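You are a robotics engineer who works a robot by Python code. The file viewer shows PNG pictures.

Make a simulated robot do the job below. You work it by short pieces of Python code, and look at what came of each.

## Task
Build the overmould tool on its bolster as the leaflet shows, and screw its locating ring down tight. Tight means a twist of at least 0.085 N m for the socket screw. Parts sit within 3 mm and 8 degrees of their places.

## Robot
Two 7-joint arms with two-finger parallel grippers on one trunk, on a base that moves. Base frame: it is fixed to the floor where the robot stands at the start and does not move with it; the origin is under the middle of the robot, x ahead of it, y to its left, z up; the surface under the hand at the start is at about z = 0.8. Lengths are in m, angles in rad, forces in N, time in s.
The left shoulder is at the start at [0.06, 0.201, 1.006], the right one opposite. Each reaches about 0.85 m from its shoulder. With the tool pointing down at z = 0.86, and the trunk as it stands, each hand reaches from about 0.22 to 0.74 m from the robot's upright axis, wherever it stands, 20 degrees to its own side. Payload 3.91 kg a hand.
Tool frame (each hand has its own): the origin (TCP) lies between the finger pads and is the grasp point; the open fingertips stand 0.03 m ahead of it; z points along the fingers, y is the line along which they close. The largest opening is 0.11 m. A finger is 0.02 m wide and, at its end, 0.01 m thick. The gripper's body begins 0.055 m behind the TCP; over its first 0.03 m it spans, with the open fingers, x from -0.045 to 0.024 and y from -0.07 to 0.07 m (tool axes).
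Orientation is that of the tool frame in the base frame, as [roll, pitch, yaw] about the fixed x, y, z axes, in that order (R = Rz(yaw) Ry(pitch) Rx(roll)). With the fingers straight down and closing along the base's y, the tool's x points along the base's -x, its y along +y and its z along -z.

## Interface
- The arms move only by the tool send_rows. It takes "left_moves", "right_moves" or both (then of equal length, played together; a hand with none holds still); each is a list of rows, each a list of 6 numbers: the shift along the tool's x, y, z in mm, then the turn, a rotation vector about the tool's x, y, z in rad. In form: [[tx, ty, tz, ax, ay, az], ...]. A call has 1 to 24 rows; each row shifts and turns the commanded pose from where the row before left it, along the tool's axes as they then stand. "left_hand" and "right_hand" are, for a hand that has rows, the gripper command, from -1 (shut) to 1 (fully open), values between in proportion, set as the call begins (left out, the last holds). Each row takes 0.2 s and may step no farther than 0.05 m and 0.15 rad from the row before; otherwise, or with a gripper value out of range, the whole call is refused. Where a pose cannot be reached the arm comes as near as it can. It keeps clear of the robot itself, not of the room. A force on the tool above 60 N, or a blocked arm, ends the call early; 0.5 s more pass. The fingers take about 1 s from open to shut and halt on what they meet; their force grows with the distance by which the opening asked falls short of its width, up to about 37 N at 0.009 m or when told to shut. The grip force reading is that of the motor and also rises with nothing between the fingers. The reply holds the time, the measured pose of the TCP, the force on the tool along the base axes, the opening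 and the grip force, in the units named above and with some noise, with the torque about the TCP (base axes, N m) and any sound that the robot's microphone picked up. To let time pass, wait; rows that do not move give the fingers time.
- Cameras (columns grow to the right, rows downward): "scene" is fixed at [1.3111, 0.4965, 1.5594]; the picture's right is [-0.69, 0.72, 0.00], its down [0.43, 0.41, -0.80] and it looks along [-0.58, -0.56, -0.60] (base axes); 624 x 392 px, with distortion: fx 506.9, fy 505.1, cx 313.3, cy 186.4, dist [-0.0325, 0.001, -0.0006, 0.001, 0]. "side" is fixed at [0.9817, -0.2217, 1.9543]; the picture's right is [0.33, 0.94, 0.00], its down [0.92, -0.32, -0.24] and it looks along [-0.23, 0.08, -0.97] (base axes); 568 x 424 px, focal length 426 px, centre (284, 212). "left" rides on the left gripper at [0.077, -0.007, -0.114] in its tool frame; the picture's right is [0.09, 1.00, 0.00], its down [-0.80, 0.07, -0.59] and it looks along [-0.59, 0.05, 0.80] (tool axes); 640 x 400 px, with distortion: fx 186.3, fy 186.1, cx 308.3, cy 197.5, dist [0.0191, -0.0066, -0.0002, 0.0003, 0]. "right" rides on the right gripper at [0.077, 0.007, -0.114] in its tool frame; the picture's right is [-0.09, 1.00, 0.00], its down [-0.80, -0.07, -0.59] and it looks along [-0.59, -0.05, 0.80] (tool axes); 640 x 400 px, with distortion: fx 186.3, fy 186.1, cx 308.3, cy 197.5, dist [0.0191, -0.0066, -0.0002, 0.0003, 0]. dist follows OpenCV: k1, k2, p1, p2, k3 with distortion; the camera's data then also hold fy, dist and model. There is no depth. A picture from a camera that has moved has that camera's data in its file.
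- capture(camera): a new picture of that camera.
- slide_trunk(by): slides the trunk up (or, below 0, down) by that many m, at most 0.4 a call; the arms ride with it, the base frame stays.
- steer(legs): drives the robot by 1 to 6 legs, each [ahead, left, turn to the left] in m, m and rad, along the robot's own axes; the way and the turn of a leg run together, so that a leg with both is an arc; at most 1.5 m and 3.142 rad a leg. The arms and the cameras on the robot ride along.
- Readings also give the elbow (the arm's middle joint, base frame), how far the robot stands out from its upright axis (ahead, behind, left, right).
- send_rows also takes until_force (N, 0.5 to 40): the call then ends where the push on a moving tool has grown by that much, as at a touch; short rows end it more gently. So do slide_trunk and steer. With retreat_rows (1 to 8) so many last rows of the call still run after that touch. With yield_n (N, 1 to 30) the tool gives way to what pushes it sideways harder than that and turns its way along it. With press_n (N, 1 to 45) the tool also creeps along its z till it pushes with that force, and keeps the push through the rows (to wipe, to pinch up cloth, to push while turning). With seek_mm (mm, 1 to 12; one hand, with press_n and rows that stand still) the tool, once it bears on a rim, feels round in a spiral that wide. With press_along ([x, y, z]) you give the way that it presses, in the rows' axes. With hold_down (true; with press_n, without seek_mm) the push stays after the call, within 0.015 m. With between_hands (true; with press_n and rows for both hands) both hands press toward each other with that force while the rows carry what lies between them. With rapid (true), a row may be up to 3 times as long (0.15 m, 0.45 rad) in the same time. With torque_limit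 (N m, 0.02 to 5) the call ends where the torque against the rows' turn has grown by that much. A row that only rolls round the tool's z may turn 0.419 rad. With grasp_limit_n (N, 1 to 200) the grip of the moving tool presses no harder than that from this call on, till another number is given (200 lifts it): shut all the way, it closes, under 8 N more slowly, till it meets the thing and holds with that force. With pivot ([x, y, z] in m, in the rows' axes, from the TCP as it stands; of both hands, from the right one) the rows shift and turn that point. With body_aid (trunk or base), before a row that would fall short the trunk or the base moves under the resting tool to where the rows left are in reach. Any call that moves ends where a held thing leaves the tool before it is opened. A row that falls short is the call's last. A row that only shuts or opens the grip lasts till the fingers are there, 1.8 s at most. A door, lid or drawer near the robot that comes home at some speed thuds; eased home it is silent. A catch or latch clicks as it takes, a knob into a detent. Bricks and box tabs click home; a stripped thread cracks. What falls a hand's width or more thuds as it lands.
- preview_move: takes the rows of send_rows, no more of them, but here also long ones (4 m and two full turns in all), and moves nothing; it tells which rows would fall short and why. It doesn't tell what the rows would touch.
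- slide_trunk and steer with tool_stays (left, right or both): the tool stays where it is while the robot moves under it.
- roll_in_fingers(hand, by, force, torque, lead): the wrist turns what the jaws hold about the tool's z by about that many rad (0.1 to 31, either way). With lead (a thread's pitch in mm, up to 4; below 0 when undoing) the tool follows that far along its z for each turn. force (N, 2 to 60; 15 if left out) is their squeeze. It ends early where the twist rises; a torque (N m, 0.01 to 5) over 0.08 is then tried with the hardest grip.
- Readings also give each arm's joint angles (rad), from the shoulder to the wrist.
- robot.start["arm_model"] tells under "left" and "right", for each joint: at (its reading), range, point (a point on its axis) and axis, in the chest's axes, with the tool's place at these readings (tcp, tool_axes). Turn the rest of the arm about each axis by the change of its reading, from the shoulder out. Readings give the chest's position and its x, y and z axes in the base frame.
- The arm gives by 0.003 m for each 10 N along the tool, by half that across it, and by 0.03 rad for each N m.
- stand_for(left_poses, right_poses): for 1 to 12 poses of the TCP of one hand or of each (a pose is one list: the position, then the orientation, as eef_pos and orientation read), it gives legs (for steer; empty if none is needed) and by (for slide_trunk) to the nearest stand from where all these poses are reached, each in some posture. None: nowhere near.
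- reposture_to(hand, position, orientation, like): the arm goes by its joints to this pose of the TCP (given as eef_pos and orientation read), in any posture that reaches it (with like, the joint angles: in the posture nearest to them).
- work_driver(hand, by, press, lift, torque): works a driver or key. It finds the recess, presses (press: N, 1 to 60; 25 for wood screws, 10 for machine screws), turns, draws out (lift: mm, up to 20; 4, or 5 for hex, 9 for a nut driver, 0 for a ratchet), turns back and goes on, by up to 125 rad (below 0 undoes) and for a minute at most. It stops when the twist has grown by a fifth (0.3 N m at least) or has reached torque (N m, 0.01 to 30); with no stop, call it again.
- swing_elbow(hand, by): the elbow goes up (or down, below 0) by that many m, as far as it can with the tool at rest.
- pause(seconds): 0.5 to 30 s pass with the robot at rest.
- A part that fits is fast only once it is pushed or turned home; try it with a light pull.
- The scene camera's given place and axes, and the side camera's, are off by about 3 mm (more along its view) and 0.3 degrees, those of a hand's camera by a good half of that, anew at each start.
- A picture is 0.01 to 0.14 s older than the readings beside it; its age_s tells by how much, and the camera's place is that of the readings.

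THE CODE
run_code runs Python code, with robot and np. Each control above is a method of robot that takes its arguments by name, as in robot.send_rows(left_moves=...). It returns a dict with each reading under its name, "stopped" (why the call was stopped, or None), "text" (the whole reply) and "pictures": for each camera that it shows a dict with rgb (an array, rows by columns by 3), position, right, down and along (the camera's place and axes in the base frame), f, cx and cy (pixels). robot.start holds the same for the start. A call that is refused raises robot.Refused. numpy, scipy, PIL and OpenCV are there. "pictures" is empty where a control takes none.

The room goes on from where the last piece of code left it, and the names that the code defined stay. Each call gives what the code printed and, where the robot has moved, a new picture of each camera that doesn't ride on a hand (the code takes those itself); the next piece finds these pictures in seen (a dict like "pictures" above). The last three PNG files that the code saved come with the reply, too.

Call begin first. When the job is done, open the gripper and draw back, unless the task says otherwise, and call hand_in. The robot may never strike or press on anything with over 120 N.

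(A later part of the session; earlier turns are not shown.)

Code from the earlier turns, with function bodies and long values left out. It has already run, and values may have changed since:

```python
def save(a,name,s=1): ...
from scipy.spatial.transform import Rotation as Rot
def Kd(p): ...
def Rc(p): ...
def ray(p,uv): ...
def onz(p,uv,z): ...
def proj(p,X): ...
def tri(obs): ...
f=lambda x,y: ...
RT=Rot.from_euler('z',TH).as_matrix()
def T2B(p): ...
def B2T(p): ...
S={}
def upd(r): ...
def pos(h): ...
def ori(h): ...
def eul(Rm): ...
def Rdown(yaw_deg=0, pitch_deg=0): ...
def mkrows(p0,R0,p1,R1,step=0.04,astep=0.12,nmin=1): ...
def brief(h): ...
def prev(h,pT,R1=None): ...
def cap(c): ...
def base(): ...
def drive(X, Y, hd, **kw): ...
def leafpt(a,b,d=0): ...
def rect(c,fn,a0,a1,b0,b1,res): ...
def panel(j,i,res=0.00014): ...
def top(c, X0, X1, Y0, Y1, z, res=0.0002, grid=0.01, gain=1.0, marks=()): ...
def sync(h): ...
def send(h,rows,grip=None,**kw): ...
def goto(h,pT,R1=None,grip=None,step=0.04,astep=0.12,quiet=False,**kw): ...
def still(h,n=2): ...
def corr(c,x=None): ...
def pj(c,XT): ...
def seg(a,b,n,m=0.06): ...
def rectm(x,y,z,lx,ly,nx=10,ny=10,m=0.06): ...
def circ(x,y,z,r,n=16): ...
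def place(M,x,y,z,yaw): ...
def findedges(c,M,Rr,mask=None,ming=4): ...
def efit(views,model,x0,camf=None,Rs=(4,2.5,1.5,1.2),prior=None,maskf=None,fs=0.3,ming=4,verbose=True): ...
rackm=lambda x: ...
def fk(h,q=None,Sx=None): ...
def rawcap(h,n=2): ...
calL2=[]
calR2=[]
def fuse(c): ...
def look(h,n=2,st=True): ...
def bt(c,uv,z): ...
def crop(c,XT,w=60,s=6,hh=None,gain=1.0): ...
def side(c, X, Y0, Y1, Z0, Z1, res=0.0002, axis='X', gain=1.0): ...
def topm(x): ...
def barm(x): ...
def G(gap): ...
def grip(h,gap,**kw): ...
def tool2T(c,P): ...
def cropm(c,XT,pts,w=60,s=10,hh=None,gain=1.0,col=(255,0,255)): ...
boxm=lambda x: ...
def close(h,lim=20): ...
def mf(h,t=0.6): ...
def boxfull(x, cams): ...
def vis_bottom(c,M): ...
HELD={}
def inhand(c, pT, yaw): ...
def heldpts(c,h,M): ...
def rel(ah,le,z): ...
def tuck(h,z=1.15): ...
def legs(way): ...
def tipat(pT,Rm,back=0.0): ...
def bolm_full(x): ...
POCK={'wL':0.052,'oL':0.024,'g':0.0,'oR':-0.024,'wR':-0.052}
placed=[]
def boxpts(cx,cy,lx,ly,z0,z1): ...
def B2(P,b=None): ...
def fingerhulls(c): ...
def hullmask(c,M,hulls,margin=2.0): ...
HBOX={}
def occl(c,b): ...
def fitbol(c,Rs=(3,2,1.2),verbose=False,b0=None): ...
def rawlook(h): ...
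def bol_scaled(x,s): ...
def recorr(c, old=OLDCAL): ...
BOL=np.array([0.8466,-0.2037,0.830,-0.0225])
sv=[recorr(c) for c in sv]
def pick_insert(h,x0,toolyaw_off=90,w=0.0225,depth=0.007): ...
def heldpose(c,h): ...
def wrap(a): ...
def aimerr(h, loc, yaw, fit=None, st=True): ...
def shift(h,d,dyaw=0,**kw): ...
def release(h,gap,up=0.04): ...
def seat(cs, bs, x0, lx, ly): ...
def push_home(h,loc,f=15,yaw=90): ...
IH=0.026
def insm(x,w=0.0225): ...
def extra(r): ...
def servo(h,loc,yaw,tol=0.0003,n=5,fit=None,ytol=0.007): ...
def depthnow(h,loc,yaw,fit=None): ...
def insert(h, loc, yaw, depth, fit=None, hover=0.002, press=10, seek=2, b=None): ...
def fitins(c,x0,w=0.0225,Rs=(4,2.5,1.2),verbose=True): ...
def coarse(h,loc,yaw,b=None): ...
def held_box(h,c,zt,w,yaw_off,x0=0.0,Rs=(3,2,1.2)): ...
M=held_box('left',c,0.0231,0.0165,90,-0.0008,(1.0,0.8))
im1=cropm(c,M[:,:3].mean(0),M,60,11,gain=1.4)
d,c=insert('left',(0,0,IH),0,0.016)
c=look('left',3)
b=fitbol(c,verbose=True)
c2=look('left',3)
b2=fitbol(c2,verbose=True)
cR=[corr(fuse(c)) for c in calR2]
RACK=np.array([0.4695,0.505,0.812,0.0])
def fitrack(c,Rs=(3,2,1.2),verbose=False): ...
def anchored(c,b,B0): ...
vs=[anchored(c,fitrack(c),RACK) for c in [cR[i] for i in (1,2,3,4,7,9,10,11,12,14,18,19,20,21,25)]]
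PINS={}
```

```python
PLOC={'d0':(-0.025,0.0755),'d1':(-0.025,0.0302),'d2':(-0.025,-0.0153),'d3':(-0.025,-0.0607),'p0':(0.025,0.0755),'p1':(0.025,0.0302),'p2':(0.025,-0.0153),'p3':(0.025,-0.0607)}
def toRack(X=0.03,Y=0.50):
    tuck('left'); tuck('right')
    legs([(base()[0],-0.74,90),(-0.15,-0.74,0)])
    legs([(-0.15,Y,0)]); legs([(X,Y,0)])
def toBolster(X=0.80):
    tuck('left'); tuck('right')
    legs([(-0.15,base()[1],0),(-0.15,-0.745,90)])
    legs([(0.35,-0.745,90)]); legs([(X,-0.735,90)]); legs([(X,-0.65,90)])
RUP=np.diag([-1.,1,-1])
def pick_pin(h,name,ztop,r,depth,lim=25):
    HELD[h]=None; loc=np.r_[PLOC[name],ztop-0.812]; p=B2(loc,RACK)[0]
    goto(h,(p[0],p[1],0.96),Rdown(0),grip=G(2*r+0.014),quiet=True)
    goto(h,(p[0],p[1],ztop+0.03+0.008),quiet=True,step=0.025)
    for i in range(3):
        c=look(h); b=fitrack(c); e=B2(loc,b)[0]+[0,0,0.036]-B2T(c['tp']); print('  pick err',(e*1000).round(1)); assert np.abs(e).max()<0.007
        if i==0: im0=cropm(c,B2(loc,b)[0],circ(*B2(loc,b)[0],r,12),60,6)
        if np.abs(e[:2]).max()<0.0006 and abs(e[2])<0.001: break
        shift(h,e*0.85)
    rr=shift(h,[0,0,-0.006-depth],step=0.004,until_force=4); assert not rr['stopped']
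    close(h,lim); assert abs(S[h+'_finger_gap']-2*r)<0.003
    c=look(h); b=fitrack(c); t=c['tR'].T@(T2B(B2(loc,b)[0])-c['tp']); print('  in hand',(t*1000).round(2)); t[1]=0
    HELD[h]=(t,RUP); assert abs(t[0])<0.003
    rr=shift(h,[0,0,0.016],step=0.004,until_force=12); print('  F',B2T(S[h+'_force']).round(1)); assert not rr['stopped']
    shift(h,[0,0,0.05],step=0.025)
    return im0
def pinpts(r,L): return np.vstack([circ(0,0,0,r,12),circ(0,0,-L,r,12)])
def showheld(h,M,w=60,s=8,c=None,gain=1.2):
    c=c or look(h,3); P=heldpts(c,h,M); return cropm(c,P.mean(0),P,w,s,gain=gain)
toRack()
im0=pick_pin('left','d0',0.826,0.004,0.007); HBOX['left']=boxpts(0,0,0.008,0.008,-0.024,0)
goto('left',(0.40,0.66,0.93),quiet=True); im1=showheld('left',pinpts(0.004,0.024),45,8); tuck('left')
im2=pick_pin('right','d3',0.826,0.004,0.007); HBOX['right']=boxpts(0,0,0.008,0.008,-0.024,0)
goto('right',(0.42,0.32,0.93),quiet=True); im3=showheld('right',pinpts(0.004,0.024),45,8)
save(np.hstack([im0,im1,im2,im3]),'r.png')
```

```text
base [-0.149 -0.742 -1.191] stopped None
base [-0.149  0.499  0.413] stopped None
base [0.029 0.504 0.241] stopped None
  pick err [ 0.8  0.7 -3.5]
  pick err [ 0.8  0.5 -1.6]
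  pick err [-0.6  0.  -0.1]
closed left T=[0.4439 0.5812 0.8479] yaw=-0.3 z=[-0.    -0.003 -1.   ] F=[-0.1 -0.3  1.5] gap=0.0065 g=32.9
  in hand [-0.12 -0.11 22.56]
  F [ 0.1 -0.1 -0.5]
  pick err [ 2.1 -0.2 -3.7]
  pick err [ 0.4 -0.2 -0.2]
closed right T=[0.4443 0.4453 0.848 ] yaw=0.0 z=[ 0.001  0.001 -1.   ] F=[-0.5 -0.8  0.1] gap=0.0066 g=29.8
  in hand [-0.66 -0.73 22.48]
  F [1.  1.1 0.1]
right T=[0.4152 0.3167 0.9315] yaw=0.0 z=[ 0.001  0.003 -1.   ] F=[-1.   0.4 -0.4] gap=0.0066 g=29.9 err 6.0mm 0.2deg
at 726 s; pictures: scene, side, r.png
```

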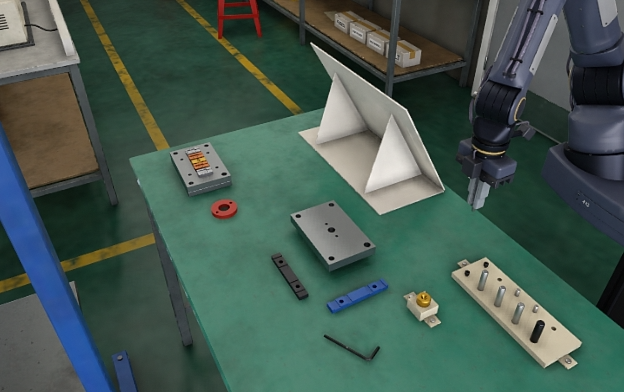

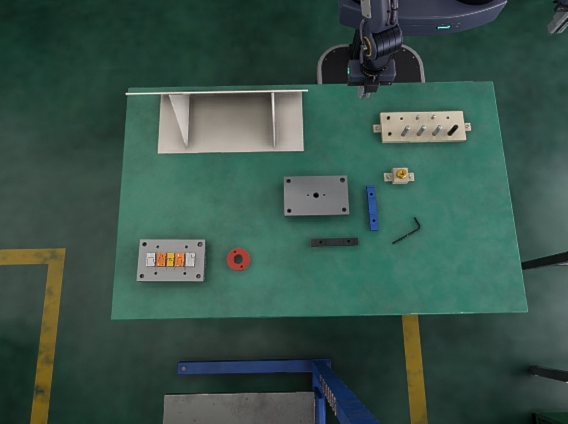

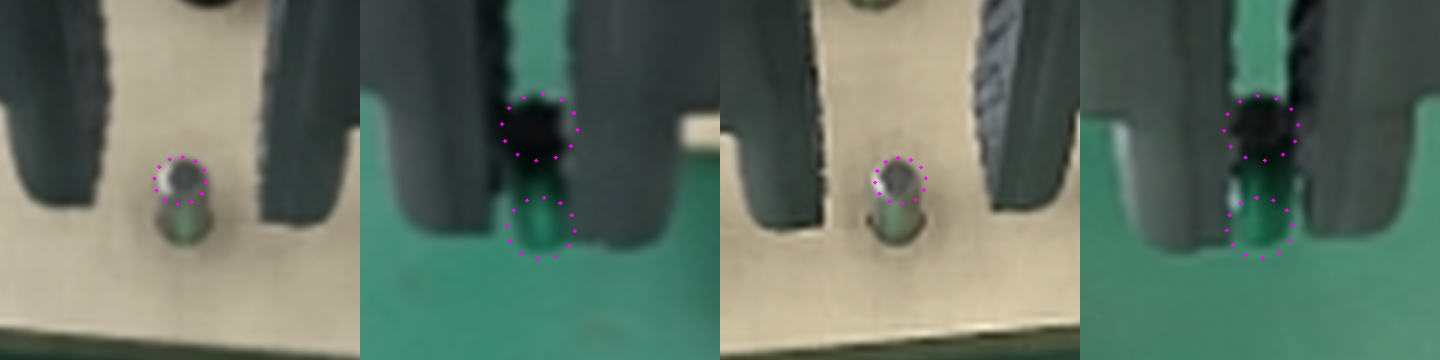

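```python
toBolster()
DL=0.022
def approach(h,xy,yaw,z=0.95):
    other='left' if h=='right' else 'right'
    p=B2(np.r_[xy,0])[0]; goto(h,(p[0],p[1],z),Rdown(yaw),quiet=True)
approach('left',(-0.035,0.038),0)
d,c=insert('left',(-0.035,0.038,DL),0,0.013,hover=0.003)
save(cropm(c,heldpose(c,'left')[0],heldpts(c,'left',pinpts(0.004,DL)),90,8),'r.png')
```

```text
right T=[0.3952 0.3073 1.1489] yaw=0.0 z=[ 0.001  0.003 -1.   ] F=[ 0.4 -0.5 -0.4] gap=0.0066 g=30.0 err 6.1mm 0.3deg
base [-0.156 -0.766 88.477] stopped None
base [ 0.352 -0.748 89.737] stopped None
base [ 0.794 -0.735 89.565] stopped None
base [ 0.802 -0.649 89.622] stopped None
  high err [-0.4  0.5 -0.4]
  err mm [ 0.8   0.9  -0.57] yaw 0.37
  err mm [ 0.25  0.06 -0.02] yaw -0.13
  sunk 14.0 mm, side [ 0.14 -0.04] yaw -0.21 F [ 0.1 -0.2  2.3]
[]
  sunk 14.1 mm, side [ 0.04 -0.11] yaw -0.20 F [-1.4 -0.6  9.3]
at 759 s; pictures: scene, side, r.png
```

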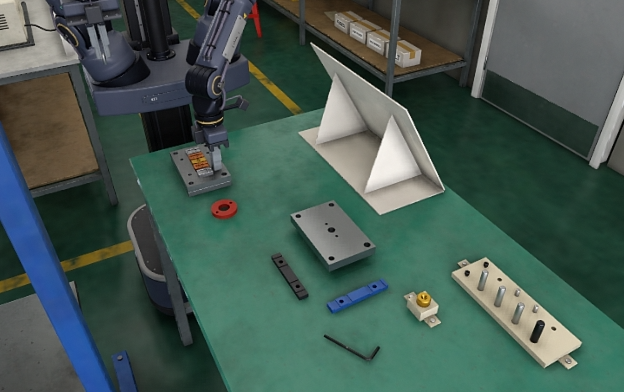

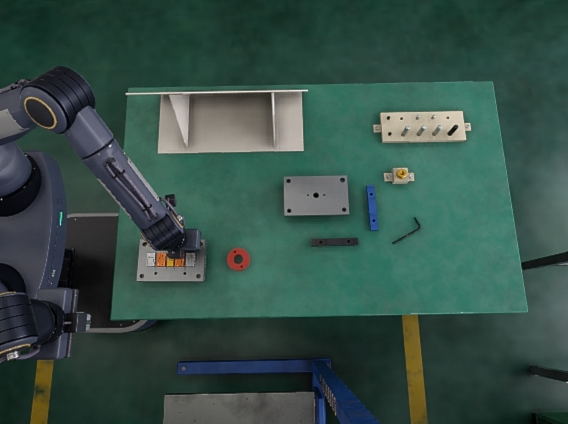

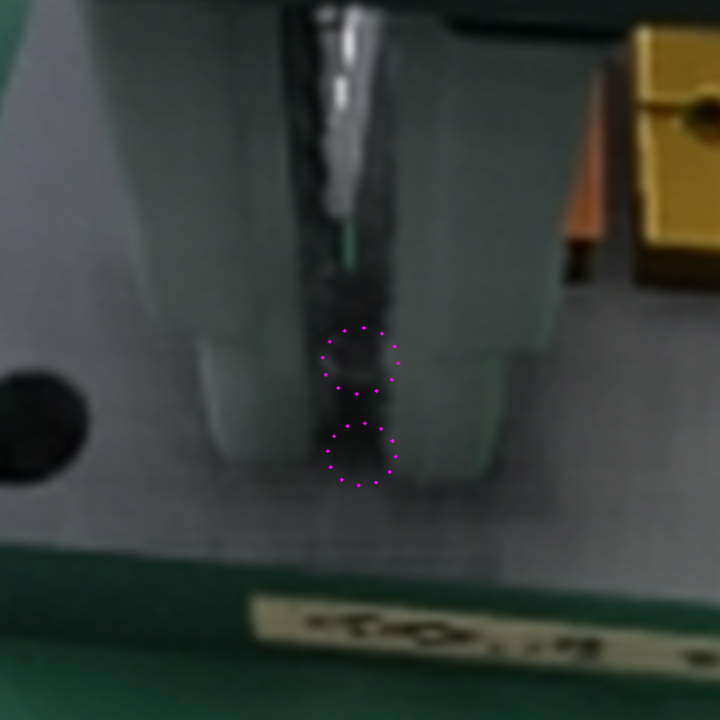

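```python
release('left',0.018); placed.append((-0.035,0.038,0.008,0.008,0,0.009))
push_home('left',(-0.035,0.038,0.008),12,0)
goto('left',(0.70,-0.22,1.0),Rdown(45),quiet=True); tuck('left'); goto('left',rel(0.33,0.27,1.15),quiet=True)
approach('right',(0.035,0.038),180-1)
d,c=insert('right',(0.035,0.038,DL),np.radians(179),0.013,hover=0.003)
save(cropm(c,heldpose(c,'right')[0],heldpts(c,'right',pinpts(0.004,DL)),90,8),'r.png')
if d>0.011:
    release('right',0.018); placed.append((0.035,0.038,0.008,0.008,0,0.009))
    push_home('right',(0.035,0.038,0.008),12,179)
```

```text
STOPPED: stopped in row 9 (left hand): the force on the tool changed by as much as was asked; the commanded pose now lies on the row's line, as far along as the tool got
left T=[ 0.8134 -0.1646  0.8691] yaw=-1.1 z=[-0.004 -0.001 -1.   ] F=[ 0.8  0.1 -0.2] gap=0.0 g=0.0 err 7.2mm 0.3deg
top at touch 9.4 mm, under 12 N 9.0 mm left T=[ 0.8136 -0.165   0.8687] yaw=-1.1 z=[ 0.     0.002 -1.   ] F=[-1.  -0.6 13.5] gap=0.0 g=0.2 []
  high err [ 0.7  1.2 -0.1]
  err mm [-0.29  0.25 -1.43] yaw -0.1
  err mm [-0.76 -0.22  0.22] yaw -0.12
  err mm [ 0.21 -0.17 -0.08] yaw -0.11
STOPPED: stopped in row 13 (right hand): the force on the tool changed by as much as was asked; the commanded pose now lies on the row's line, as far along as the tool got
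  sunk 14.1 mm, side [-0.56 -0.3 ] yaw -0.11 F [-1.2 -1.7 -0.7]
[]
  sunk 14.2 mm, side [-0.3  -0.34] yaw -0.08 F [ 2.5 -2.6 10.2]
STOPPED: stopped in row 9 (right hand): the force on the tool changed by as much as was asked; the commanded pose now lies on the row's line, as far along as the tool got
right T=[ 0.8823 -0.1669  0.8687] yaw=177.5 z=[-0.001 -0.003 -1.   ] F=[-0.6  0.2  0.2] gap=0.0 g=13.0 err 6.7mm 0.2deg
top at touch 8.9 mm, under 12 N 8.7 mm right T=[ 0.8834 -0.166   0.869 ] yaw=177.5 z=[-0.001 -0.003 -1.   ] F=[ 1.6 -1.9 11.9] gap=0.0 g=13.7 []
at 796 s; pictures: scene, side, r.png
```

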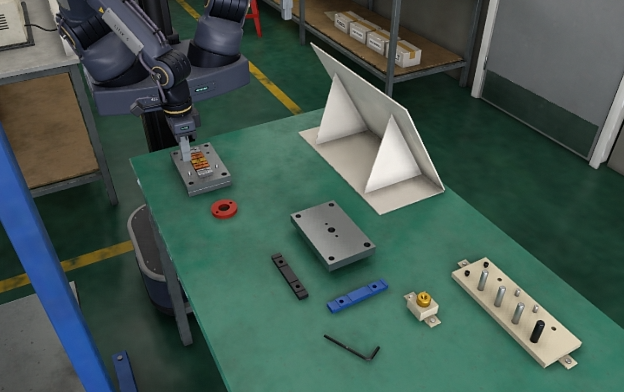

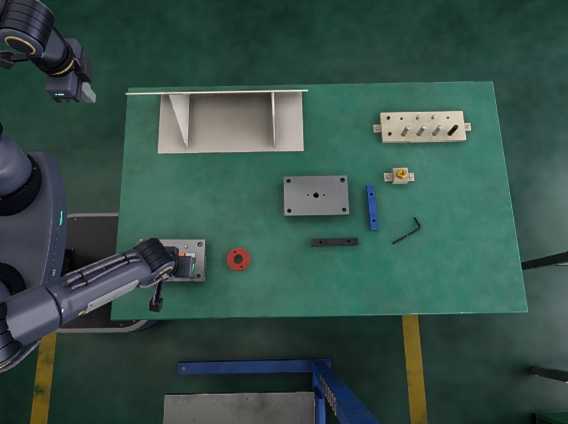

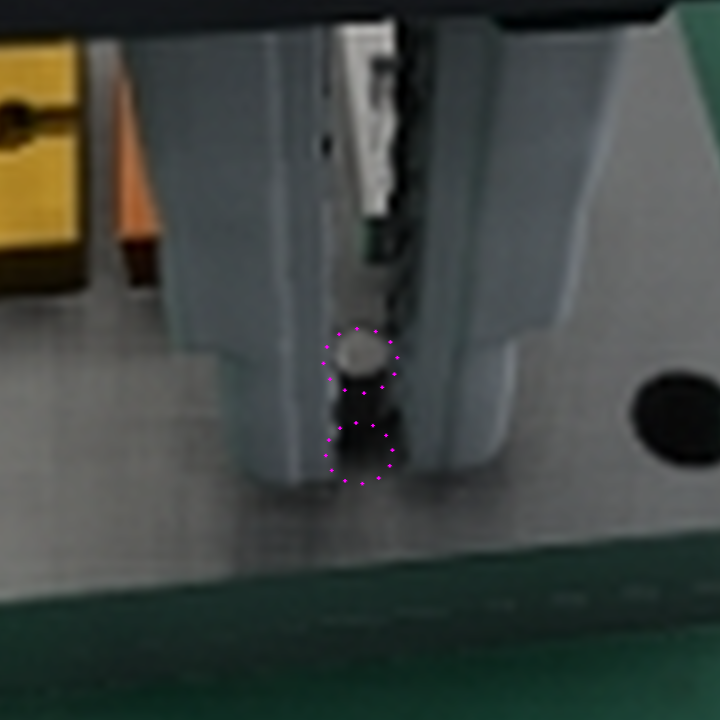

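```python
DL=0.023
goto('right',(0.92,-0.2,1.0),Rdown(135),quiet=True)
toRack()
im0=pick_pin('left','d1',0.827,0.004,0.007); HBOX['left']=boxpts(0,0,0.008,0.008,-0.024,0)
goto('left',(0.40,0.66,0.93),quiet=True); im1=showheld('left',pinpts(0.004,DL),45,8); tuck('left')
im2=pick_pin('right','d2',0.827,0.004,0.007); HBOX['right']=boxpts(0,0,0.008,0.008,-0.024,0)
goto('right',(0.42,0.32,0.93),quiet=True); im3=showheld('right',pinpts(0.004,DL),45,8)
save(np.hstack([im0,im1,im2,im3]),'r.png')
toBolster()
```

```text
right T=[ 0.9194 -0.2028  0.9938] yaw=134.6 z=[-0.004  0.007 -1.   ] F=[-0.3  0.2  0. ] gap=0.0 g=13.8 err 6.8mm 0.6deg
base [-0.134 -0.732 -1.134] stopped None
base [-0.144  0.515 -0.103] stopped None
base [0.022 0.499 0.012] stopped None
  pick err [-3.1  0.3 -1.8]
  pick err [-0.8  0.4 -0.2]
  pick err [ 0.1 -0.1  0.4]
closed left T=[0.4439 0.5355 0.8501] yaw=-0.1 z=[ 0.001  0.005 -1.   ] F=[-0.4  1.6  1.6] gap=0.0065 g=30.8
  in hand [-0.29 -0.18 22.24]
  F [-0.3  0.1 -0.7]
  pick err [-2.5  0.  -1.2]
  pick err [ 0.1  0.6 -0.2]
  pick err [ 0.1 -0.4  0.5]
closed right T=[0.444  0.4908 0.851 ] yaw=-0.1 z=[-0.007  0.001 -1.   ] F=[0.4 0.9 1.4] gap=0.0064 g=26.4
  in hand [-0.65 -0.63 23.15]
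  F [-0.1 -0.6  0.6]
right T=[0.4243 0.3204 0.9271] yaw=0.1 z=[-0.005  0.002 -1.   ] F=[ 0.3 -0.4 -0.8] gap=0.0064 g=26.6 err 5.2mm 0.3deg
right T=[0.377  0.2993 1.1516] yaw=0.1 z=[ 0.008 -0.002 -1.   ] F=[-0.3 -0.8  1.6] gap=0.0064 g=27.1 err 5.0mm 0.5deg
base [-0.162 -0.759 88.477] stopped None
base [ 0.348 -0.744 89.451] stopped None
base [ 0.801 -0.734 89.508] stopped None
base [ 0.804 -0.654 89.909] stopped None
at 869 s; pictures: scene, side, r.png
```

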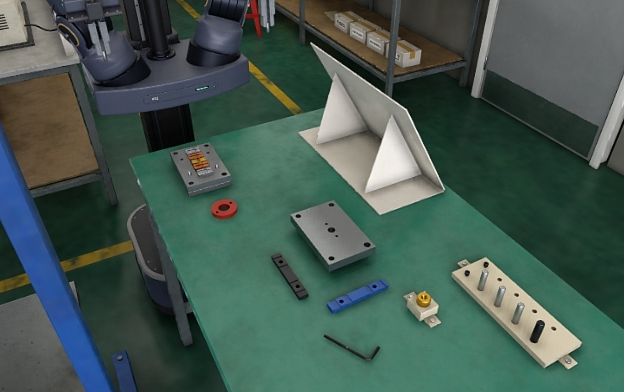

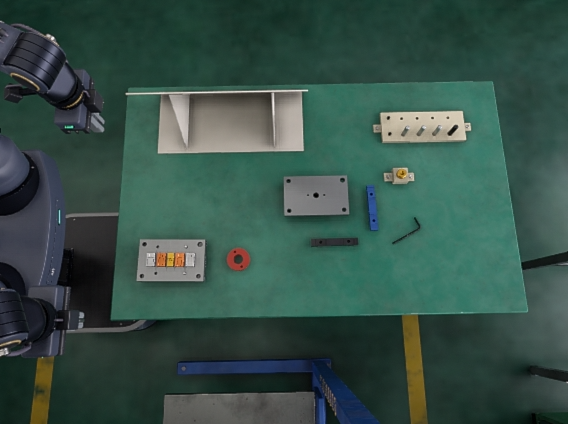

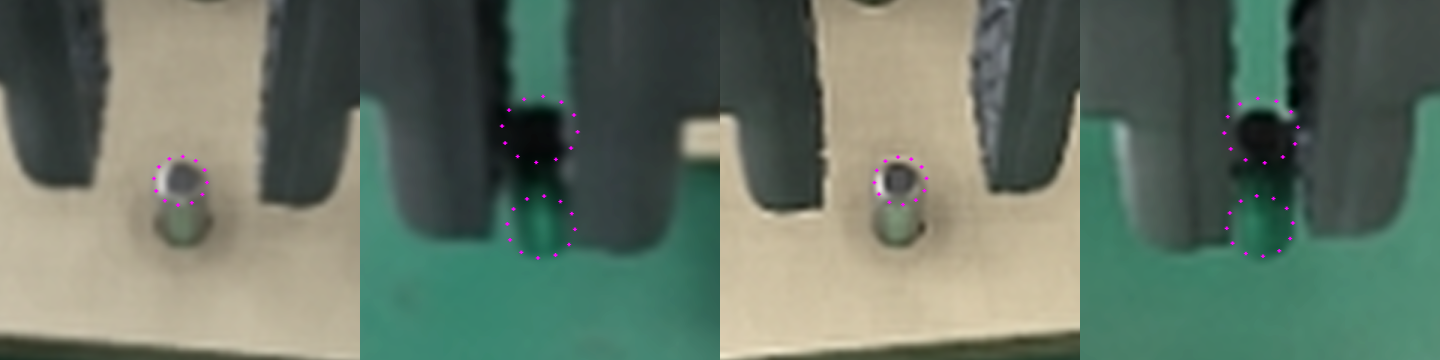

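```python
def push_home(h,loc,f=15,yaw=90):
    p=B2(loc)[0]
    goto(h,p+[0,0,0.03+0.03],Rdown(yaw+np.degrees(BOL[3])),grip=-1,quiet=True); goto(h,p+[0,0,0.03+0.008],quiet=True)
    r=shift(h,[0,0,-0.014],step=0.0015,until_force=2.5)
    send(h,[[0]*6]*6,press_n=f); c=look(h,st=False); b=fitbol(c); z2=B2T(c['tp'])[2]-0.03-b[2]
    print('top under %d N: %.1f mm'%(f,z2*1000),'F',B2T(S[h+'_force']).round(1),extra(S))
    sync(h); shift(h,[0,0,0.04]); return z2
approach('left',(-0.035,-0.038),0)
d,c=insert('left',(-0.035,-0.038,DL),0,0.013,hover=0.003); assert d>0.011
release('left',0.018); placed.append((-0.035,-0.038,0.008,0.008,0,0.009))
push_home('left',(-0.035,-0.038,0.009),12,0)
goto('left',(0.70,-0.25,1.0),Rdown(45),quiet=True); goto('left',rel(0.33,0.27,1.15),Rdown(90),quiet=True)
approach('right',(0.035,-0.038),180-1)
d,c=insert('right',(0.035,-0.038,DL),np.radians(179),0.013,hover=0.003); assert d>0.011
release('right',0.018); placed.append((0.035,-0.038,0.008,0.008,0,0.009))
push_home('right',(0.035,-0.038,0.009),12,179)
goto('right',(0.846,-0.18,0.92),Rdown(90),grip=1,quiet=True); c=look('right',3); print(fitbol(c,verbose=True))
save(crop(c,BOL[:3],220,5,160),'r.png')
```

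```text
high err [-0.1  2.3 -0.9]
  err mm [-1.02 -0.1  -0.18] yaw 0.23
  err mm [ 0.28 -0.78 -0.89] yaw -0.25
  err mm [ 0.2  -0.73 -0.24] yaw -0.27
  err mm [ 0.21 -0.75 -0.25] yaw -0.26
  err mm [-0.29 -0.33 -0.19] yaw -0.22
STOPPED: stopped in row 13 (left hand): the force on the tool changed by as much as was asked; the commanded pose now lies on the row's line, as far along as the tool got
  sunk 13.9 mm, side [ 0.1 -0.1] yaw -0.23 F [ 0.1  0.3 -0.4]
[]
  sunk 14.4 mm, side [ 0.06 -0.12] yaw 0.30 F [ 0.8 -3.3  9.1]
left T=[ 0.8114 -0.2395  0.8719] yaw=-1.5 z=[ 0.     0.009 -1.   ] F=[-0.3 -0.1  0.2] gap=0.0 g=14.9 err 5.3mm 0.5deg
STOPPED: stopped in row 5 (left hand): the force on the tool changed by as much as was asked; the commanded pose now lies on the row's line, as far along as the tool got
top under 12 N: 8.8 mm F [-0.6  0.  12.1] []
  high err [0.3 1.4 2.4]
  err mm [ 0.21 -1.26 -2.22] yaw 0.19
  err mm [-0.2   0.69 -0.75] yaw 0.19
  err mm [ 0.27 -0.22 -0.13] yaw 0.16
STOPPED: stopped in row 13 (right hand): the force on the tool changed by as much as was asked; the commanded pose now lies on the row's line, as far along as the tool got
  sunk 11.8 mm, side [-0.19 -0.36] yaw 0.12 F [-1.7 -1.9 -0.6]
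[]
  sunk 12.6 mm, side [-0.08 -0.31] yaw 0.15 F [-0.5 -3.9  9.2]
STOPPED: stopped in row 5 (right hand): the force on the tool changed by as much as was asked; the commanded pose now lies on the row's line, as far along as the tool got
top under 12 N: 8.6 mm F [ 0.1 -2.9 11.7] []
n 132 med|r| 0.08 px inl 1.00
[ 0.8464 -0.2033  0.8302 -0.0241]
at 923 s; pictures: scene, side, r.png
```

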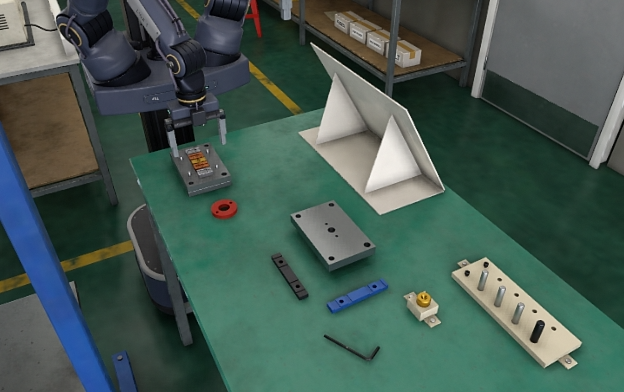

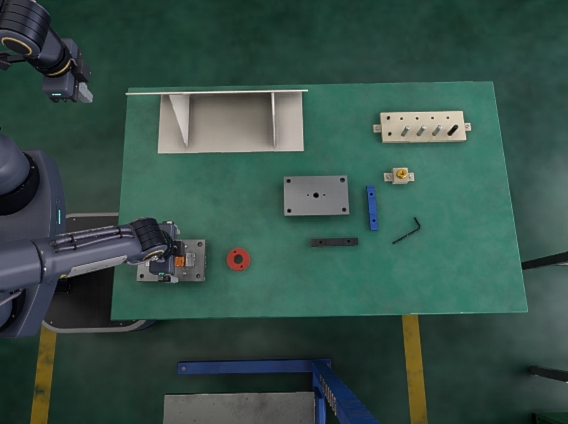

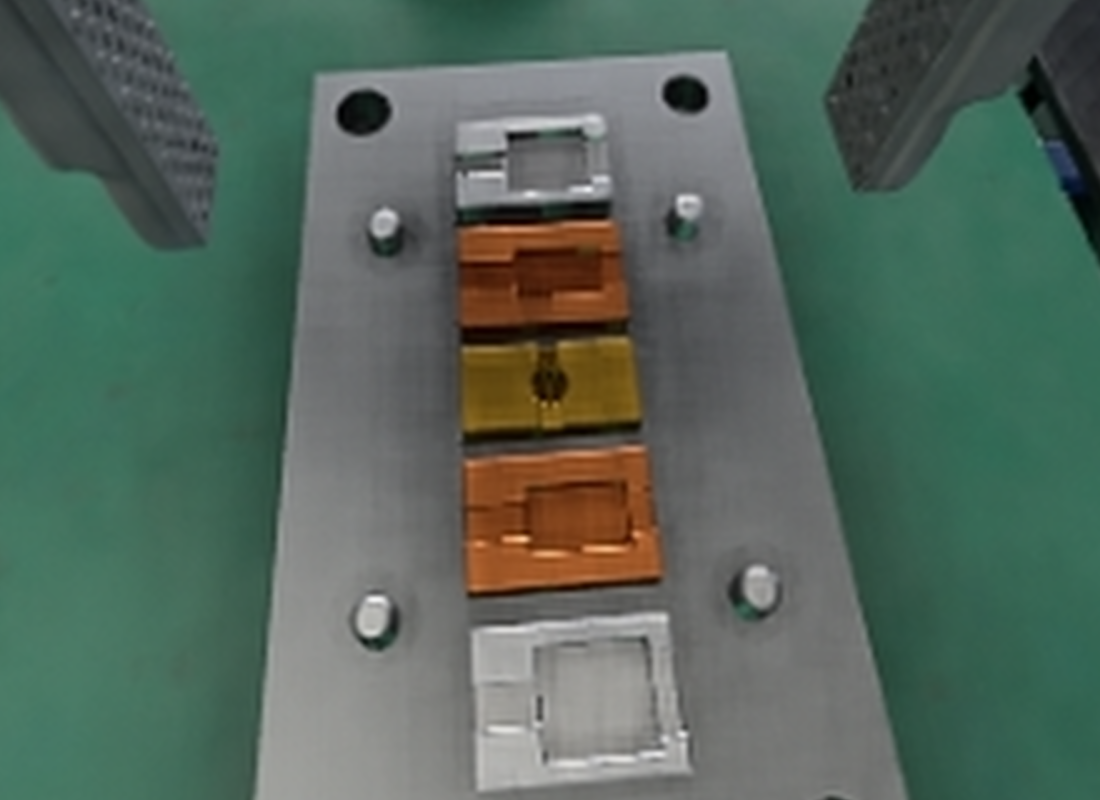

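```python
toRack(0.15,0.43)
def bar_m(x,zt=0.81): return barm(np.r_[x[:2],zt,x[2],0.0202,0.128,0.038,0.0041])
def fitbar(c,x0,Rs=(4,2.5,1.2),zt=0.81):
    x=efit([c],lambda x:bar_m(x,zt),x0,maskf=lambda cc,M:hullmask(cc,M,fingerhulls(cc),1.0),Rs=Rs,prior=[0.005,0.005,0.1]); assert np.linalg.norm(x[:2]-np.array(x0)[:2])<0.008; return x
goto('right',(0.60,0.27,1.12),Rdown(-45),grip=G(0.04),quiet=True)
prev('right',(0.802,0.233,0.836),Rdown(-90))
goto('right',(0.802,0.233,0.93),Rdown(-90),quiet=True); print(S['right_elbow'])
goto('right',(0.802,0.19,0.87),quiet=True); k1=look('right',3)
goto('right',(0.802,0.233,0.86),quiet=True); k2=look('right',3)
x=efit([k1,k2,sv[4],sv[3]],barm,[0.802,0.233,0.811,0.004,0.02,0.128,0.038,0.004],maskf=lambda cc,M:hullmask(cc,M,fingerhulls(cc),1.0),Rs=(3,2,1.2)); print(x*1000)
xk=fitbar(k2,[0.802,0.233,0.004]); print(xk)
save(np.hstack([cropm(c,(0.802,0.233,0.81),bar_m(xk),70,6,170,gain=1.3) for c in (k1,k2)]),'r.png')
```

```text
right T=[ 0.8436 -0.179   0.9748] yaw=89.9 z=[ 0.002 -0.003 -1.   ] F=[-0.1  0.4 -0.9] gap=0.1101 g=0.0 err 5.2mm 0.2deg
base [-0.153 -0.732 -1.535] stopped None
base [-0.182  0.435  2.877] stopped None
base [ 0.155  0.429 -0.504] stopped None
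every row is in reach
[0.5642, 0.0767, 1.2601]
n 357 med|r| 0.18 px inl 0.92
[802.8929 232.7349 810.9901   8.2912  20.0902 127.6071  37.8893   4.108 ]
n 95 med|r| 0.15 px inl 0.96
[0.803  0.2322 0.0081]
at 953 s; pictures: scene, side, r.png
```

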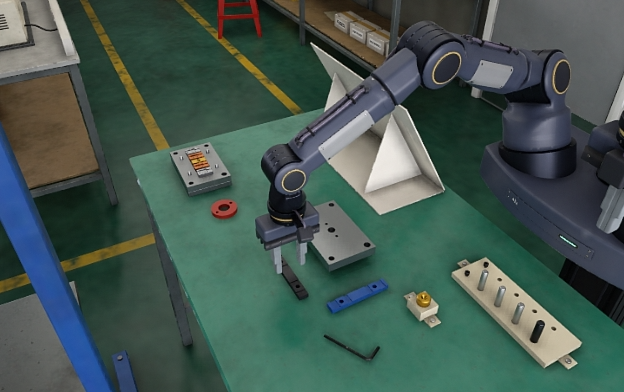

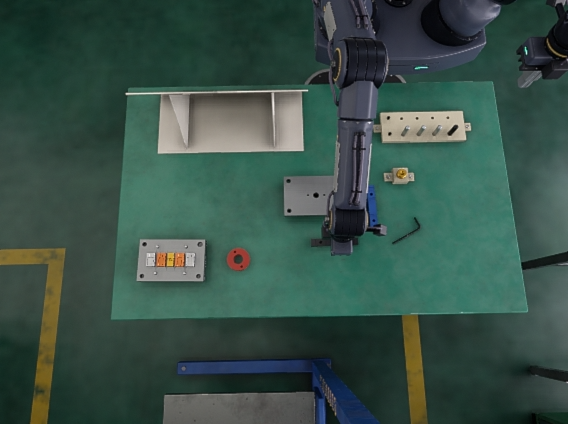

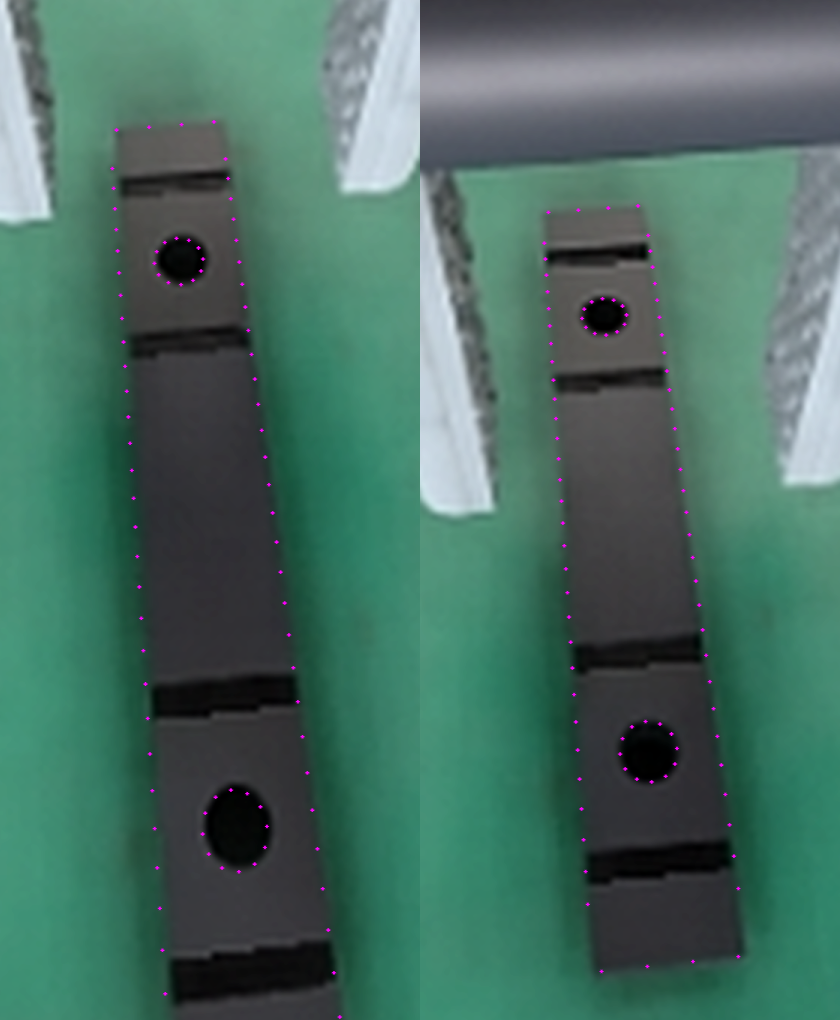

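```python
def bar4(x): return barm(np.r_[x[:4],0.0202,0.1278,0.038,0.0041])
def fitbar4(c,x0,Rs=(3,2,1.2)):
    x=efit([c],bar4,x0,maskf=lambda cc,M:hullmask(cc,M,fingerhulls(cc),0.5),Rs=Rs,prior=[0.005,0.005,0.002,0.1],verbose=False); assert np.linalg.norm(x[:3]-np.array(x0)[:3])<0.008; return x
def pick_bar(h,x0,off,depth=0.005):
    HELD[h]=None; x=np.array(x0,float)
    goto(h,(x[0],x[1],0.848),Rdown(np.degrees(x[3])+off),grip=G(0.034),quiet=True,step=0.02)
    for i in range(3):
        c=look(h); x=fitbar4(c,x); e=x[:3]+[0,0,0.035]-B2T(c['tp']); Rt=RT.T@c['tR']; ey=wrap(x[3]+np.radians(off)-np.arctan2(-Rt[0,1],Rt[1,1])); print('  pick err',(e*1000).round(1),np.degrees(ey).round(2),x)
        if np.abs(e).max()<0.0007 and abs(ey)<0.008: break
        shift(h,e*0.85,ey)
    rr=shift(h,[0,0,-0.005-depth],step=0.004,until_force=4); assert not rr['stopped']
    close(h,40); assert abs(S[h+'_finger_gap']-0.02)<0.003
    c=look(h); x=fitbar4(c,x); HELD[h]=inhand(c,x[:3],x[3]); HBOX[h]=boxpts(0,0,0.02,0.128,-0.01,0); print('  in hand',HELD[h][0]*1000)
    shift(h,[0,0,0.06],step=0.015)
    return refit_bar(h)
def refit_bar(h):
    c=look(h,3); t0,R0=HELD[h]; M0=bar4([0,0,0,0])
    pose=lambda x:(t0+x[:3],Rot.from_rotvec(x[3:]).as_matrix()@R0)
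    def model(x):
        t,Rm=pose(x); return np.c_[tool2T(c,M0[:,:3]@Rm.T+t),B2T(M0[:,3:]@Rm.T@c['tR'].T)]
    x=efit([c],model,np.zeros(6),maskf=lambda cc,M:hullmask(cc,M,fingerhulls(cc),0.5),Rs=(2.5,1.5,1.2),prior=[0.002,0.002,0.001,0.003,0.02,0.02]); print('  change in hand mm/mrad',(x*1000).round(2))
    return cropm(c,model(x)[:,:3].mean(0),model(x),70,5,190,gain=1.3),pose(x)
imk,pk=pick_bar('right',[xk[0],xk[1],0.81,xk[2]],-90)
goto('right',(0.66,0.27,1.05),Rdown(-45),quiet=True); tuck('right')
goto('left',(0.62,0.45,1.05),Rdown(0),grip=G(0.04),quiet=True); goto('left',(0.709,0.342,0.90),Rdown(1),quiet=True)
c=look('left'); xb=fitbar4(c,[0.709,0.3423,0.81,np.radians(91.1)],Rs=(5,3,2,1.2)); print(xb)
imb,pb=pick_bar('left',xb,-90)
save(np.hstack([imk,imb]),'r.png')
```

```text
pick err [ 0.3  1.1 -3.6] 0.28 [0.8023 0.2316 0.8109 0.0071]
  pick err [-0.4 -1.  -0.4] -0.19 [0.8036 0.231  0.8101 0.0065]
  pick err [0.4 0.2 0.4] -0.28 [0.8028 0.2323 0.8104 0.0059]
closed right T=[0.8033 0.2319 0.8354] yaw=-89.5 z=[-0.006 -0.    -1.   ] F=[-0.4 -0.8 -0.4] gap=0.0195 g=36.8
  in hand [ 0.1154 -0.0115 24.9173]
n 65 med|r| 0.14 px inl 0.95
  change in hand mm/mrad [ -0.22  -0.02   0.76  -0.11 -16.94  -1.65]
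[0.7096 0.3424 0.8098 1.5917]
  pick err [-1.5  1.  -3. ] 0.43 [0.7097 0.3419 0.8109 1.5939]
  pick err [-1.4 -0.2 -1.2] -0.36 [0.7097 0.3421 0.81   1.5949]
  pick err [-0.1  0.6 -0.3] 0.14 [0.7097 0.3421 0.81   1.5939]
closed left T=[0.7095 0.3415 0.8355] yaw=1.2 z=[ 0.004 -0.001 -1.   ] F=[-0.7  0.1  1.7] gap=0.0187 g=37.2
  in hand [ 0.1668  0.0329 25.3085]
n 65 med|r| 0.15 px inl 1.00
  change in hand mm/mrad [-0.2  -0.01  0.49  0.24 -7.81  1.01]
at 975 s; pictures: scene, side, r.png
```

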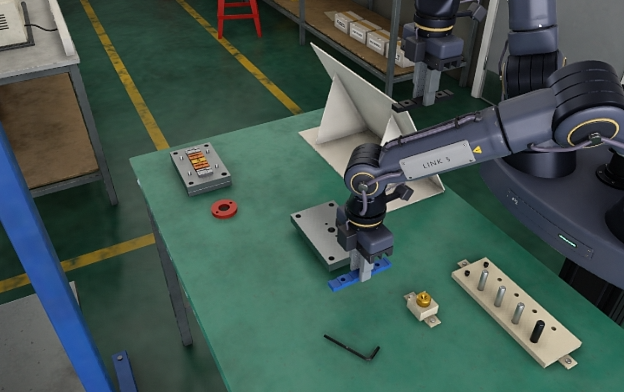

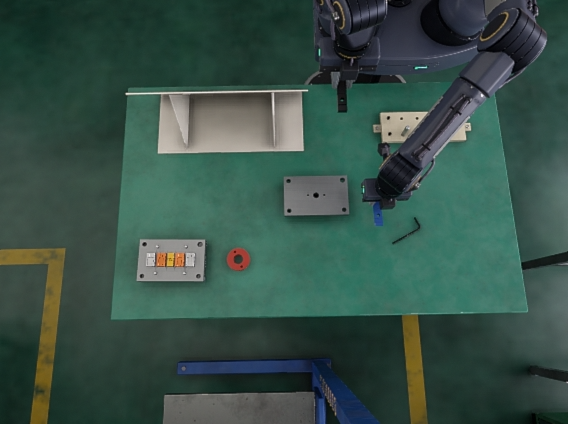

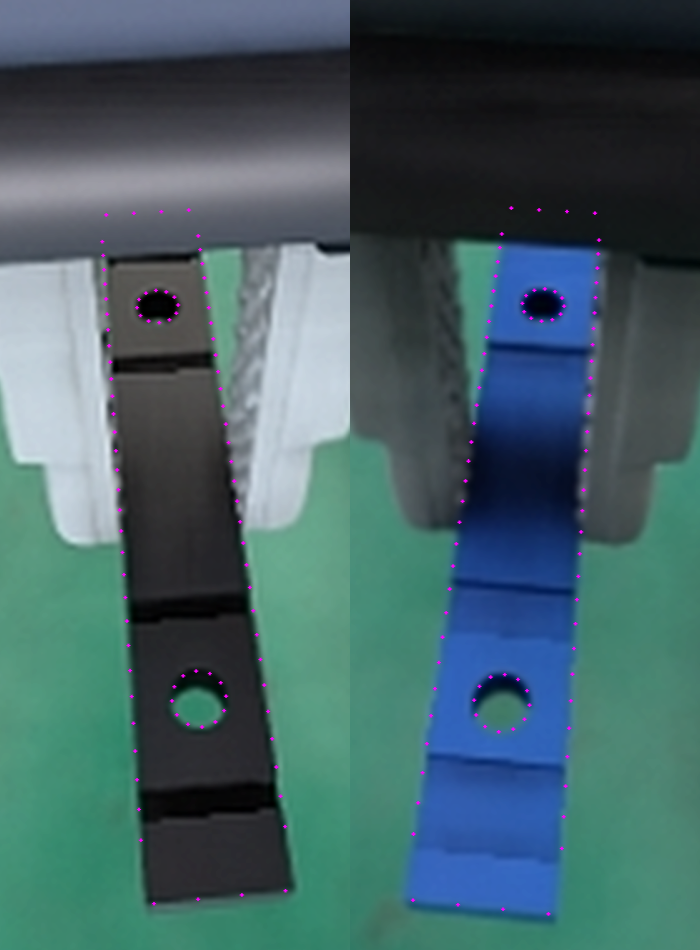

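```python
toBolster(0.80)
goto('left',rel(0.33,0.3,1.15),quiet=True)
goto('right',(0.92,-0.15,0.97),Rdown(90),quiet=True)
im,pk=refit_bar('right'); 
print(Rot.from_matrix(HELD['right'][1].T@pk[1]).as_rotvec())
HELD['right']=pk
# the bar is symmetric: choose the half turn that gives tool yaw 90
def symyaw(h,toolyaw):
    Rm=HELD[h][1]; Rw=RT.T@Rdown(toolyaw)@Rm; y=np.arctan2(Rw[1,0],Rw[0,0]); return 0 if abs(y)<1.5 else np.pi
yw=symyaw('right',90); print(yw)
d,c=insert('right',(-0.035,0,0.019),yw,0.004,hover=0.003,press=6)
save(np.hstack([im,cropm(c,heldpose(c,'right')[0]-[0,0.015,0],heldpts(c,'right',bar4([0,0,0,0])),140,5,190,gain=1.3)]),'r.png')
```

```text
base [-0.154 -0.733 89.393] stopped None
base [ 0.354 -0.741 90.138] stopped None
base [ 0.8   -0.746 89.909] stopped None
base [ 0.796 -0.645 90.081] stopped None
n 65 med|r| 0.11 px inl 0.95
  change in hand mm/mrad [ -0.29  -0.02   0.63  -0.06 -15.96  -2.85]
[-0.0159 -0.0001  0.003 ]
3.141592653589793
  high err [ 0.2  1.5 -0.6]
  err mm [-1.46 -0.05 -0.93] yaw -0.08
  err mm [ 0.72 -0.54  0.24] yaw -0.13
  err mm [ 0.69 -0.53  0.27] yaw -0.12
  err mm [0.14 0.42 0.31] yaw -0.12
  err mm [ 0.87 -0.49  0.67] yaw -0.12
  sunk 4.4 mm, side [0.01 0.43] yaw -0.10 F [ 0.   1.2 -0.5]
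[]
  sunk 4.6 mm, side [0.11 0.35] yaw -0.07 F [1.  0.2 3.4]
at 1013 s; pictures: scene, side, r.png
```

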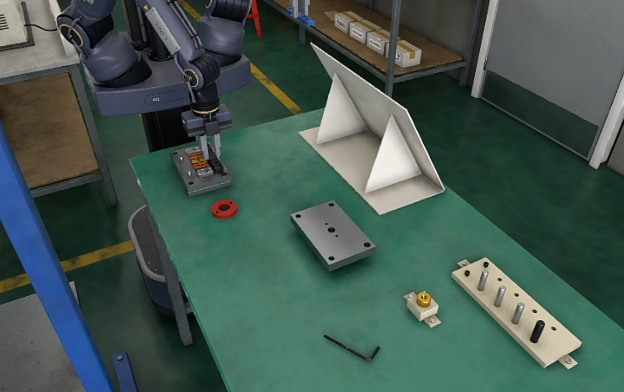

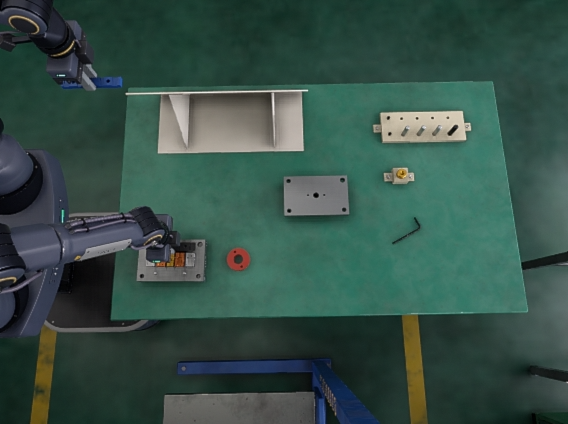

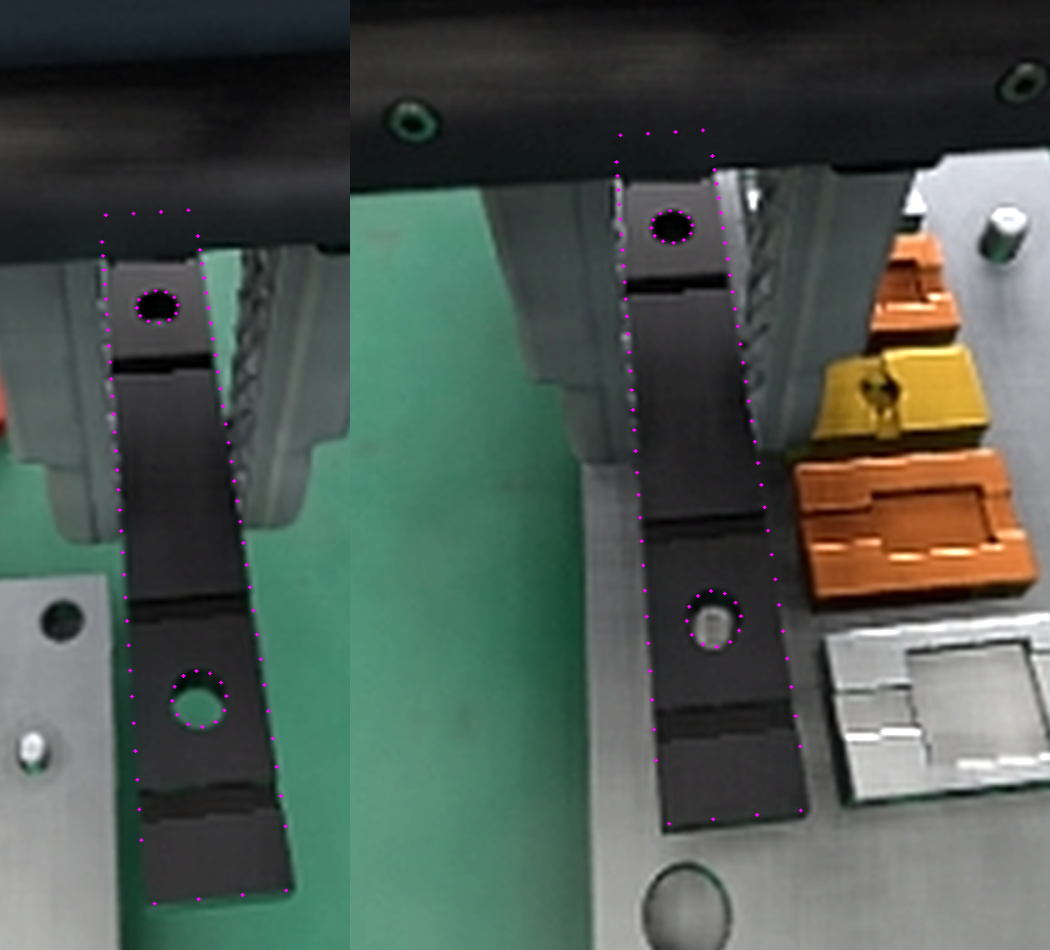

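```python
sync('right'); shift('right',[0,0,0.0008]); release('right',0.028); print(extra(S))
placed.append((-0.035,0,0.02,0.128,0,0.010))
push_home('right',(-0.035,0,0.0135),12,90)
goto('right',(0.95,-0.22,1.0),Rdown(90),quiet=True); goto('right',rel(0.36,-0.28,1.12),Rdown(90),quiet=True)
goto('left',(0.70,-0.25,1.05),Rdown(90),quiet=True); goto('left',(0.72,-0.18,0.95),Rdown(90),quiet=True)
im,pb=refit_bar('left'); HELD['left']=pb
yw=symyaw('left',90); print(yw)
d,c=insert('left',(0.035,0,0.019),yw,0.004,hover=0.003,press=6)
save(np.hstack([im,cropm(c,heldpose(c,'left')[0]-[0,0.015,0],heldpts(c,'left',bar4([0,0,0,0])),170,5,190,gain=1.3)]),'r.png')
```

```text
[]
STOPPED: stopped in row 9 (right hand): the force on the tool changed by as much as was asked; the commanded pose now lies on the row's line, as far along as the tool got
top under 12 N: 10.1 mm F [ 2.6 -1.2 10.6] []
n 66 med|r| 0.17 px inl 0.98
  change in hand mm/mrad [ -0.17   0.     0.68   0.22 -15.01   1.84]
3.141592653589793
  high err [-0.6 -0.8 -0.9]
  err mm [ 0.06  0.46 -0.61] yaw -0.19
  err mm [0.15 1.39 0.28] yaw -0.18
  err mm [-0.31  0.47  0.06] yaw -0.2
  err mm [ 0.23 -0.08 -0.08] yaw -0.22
  sunk 4.8 mm, side [0.43 0.55] yaw -0.18 F [0.4 1.9 1.9]
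[]
  sunk 5.0 mm, side [0.43 0.58] yaw -0.18 F [-1.   1.7  4.5]
at 1039 s; pictures: scene, side, r.png
```

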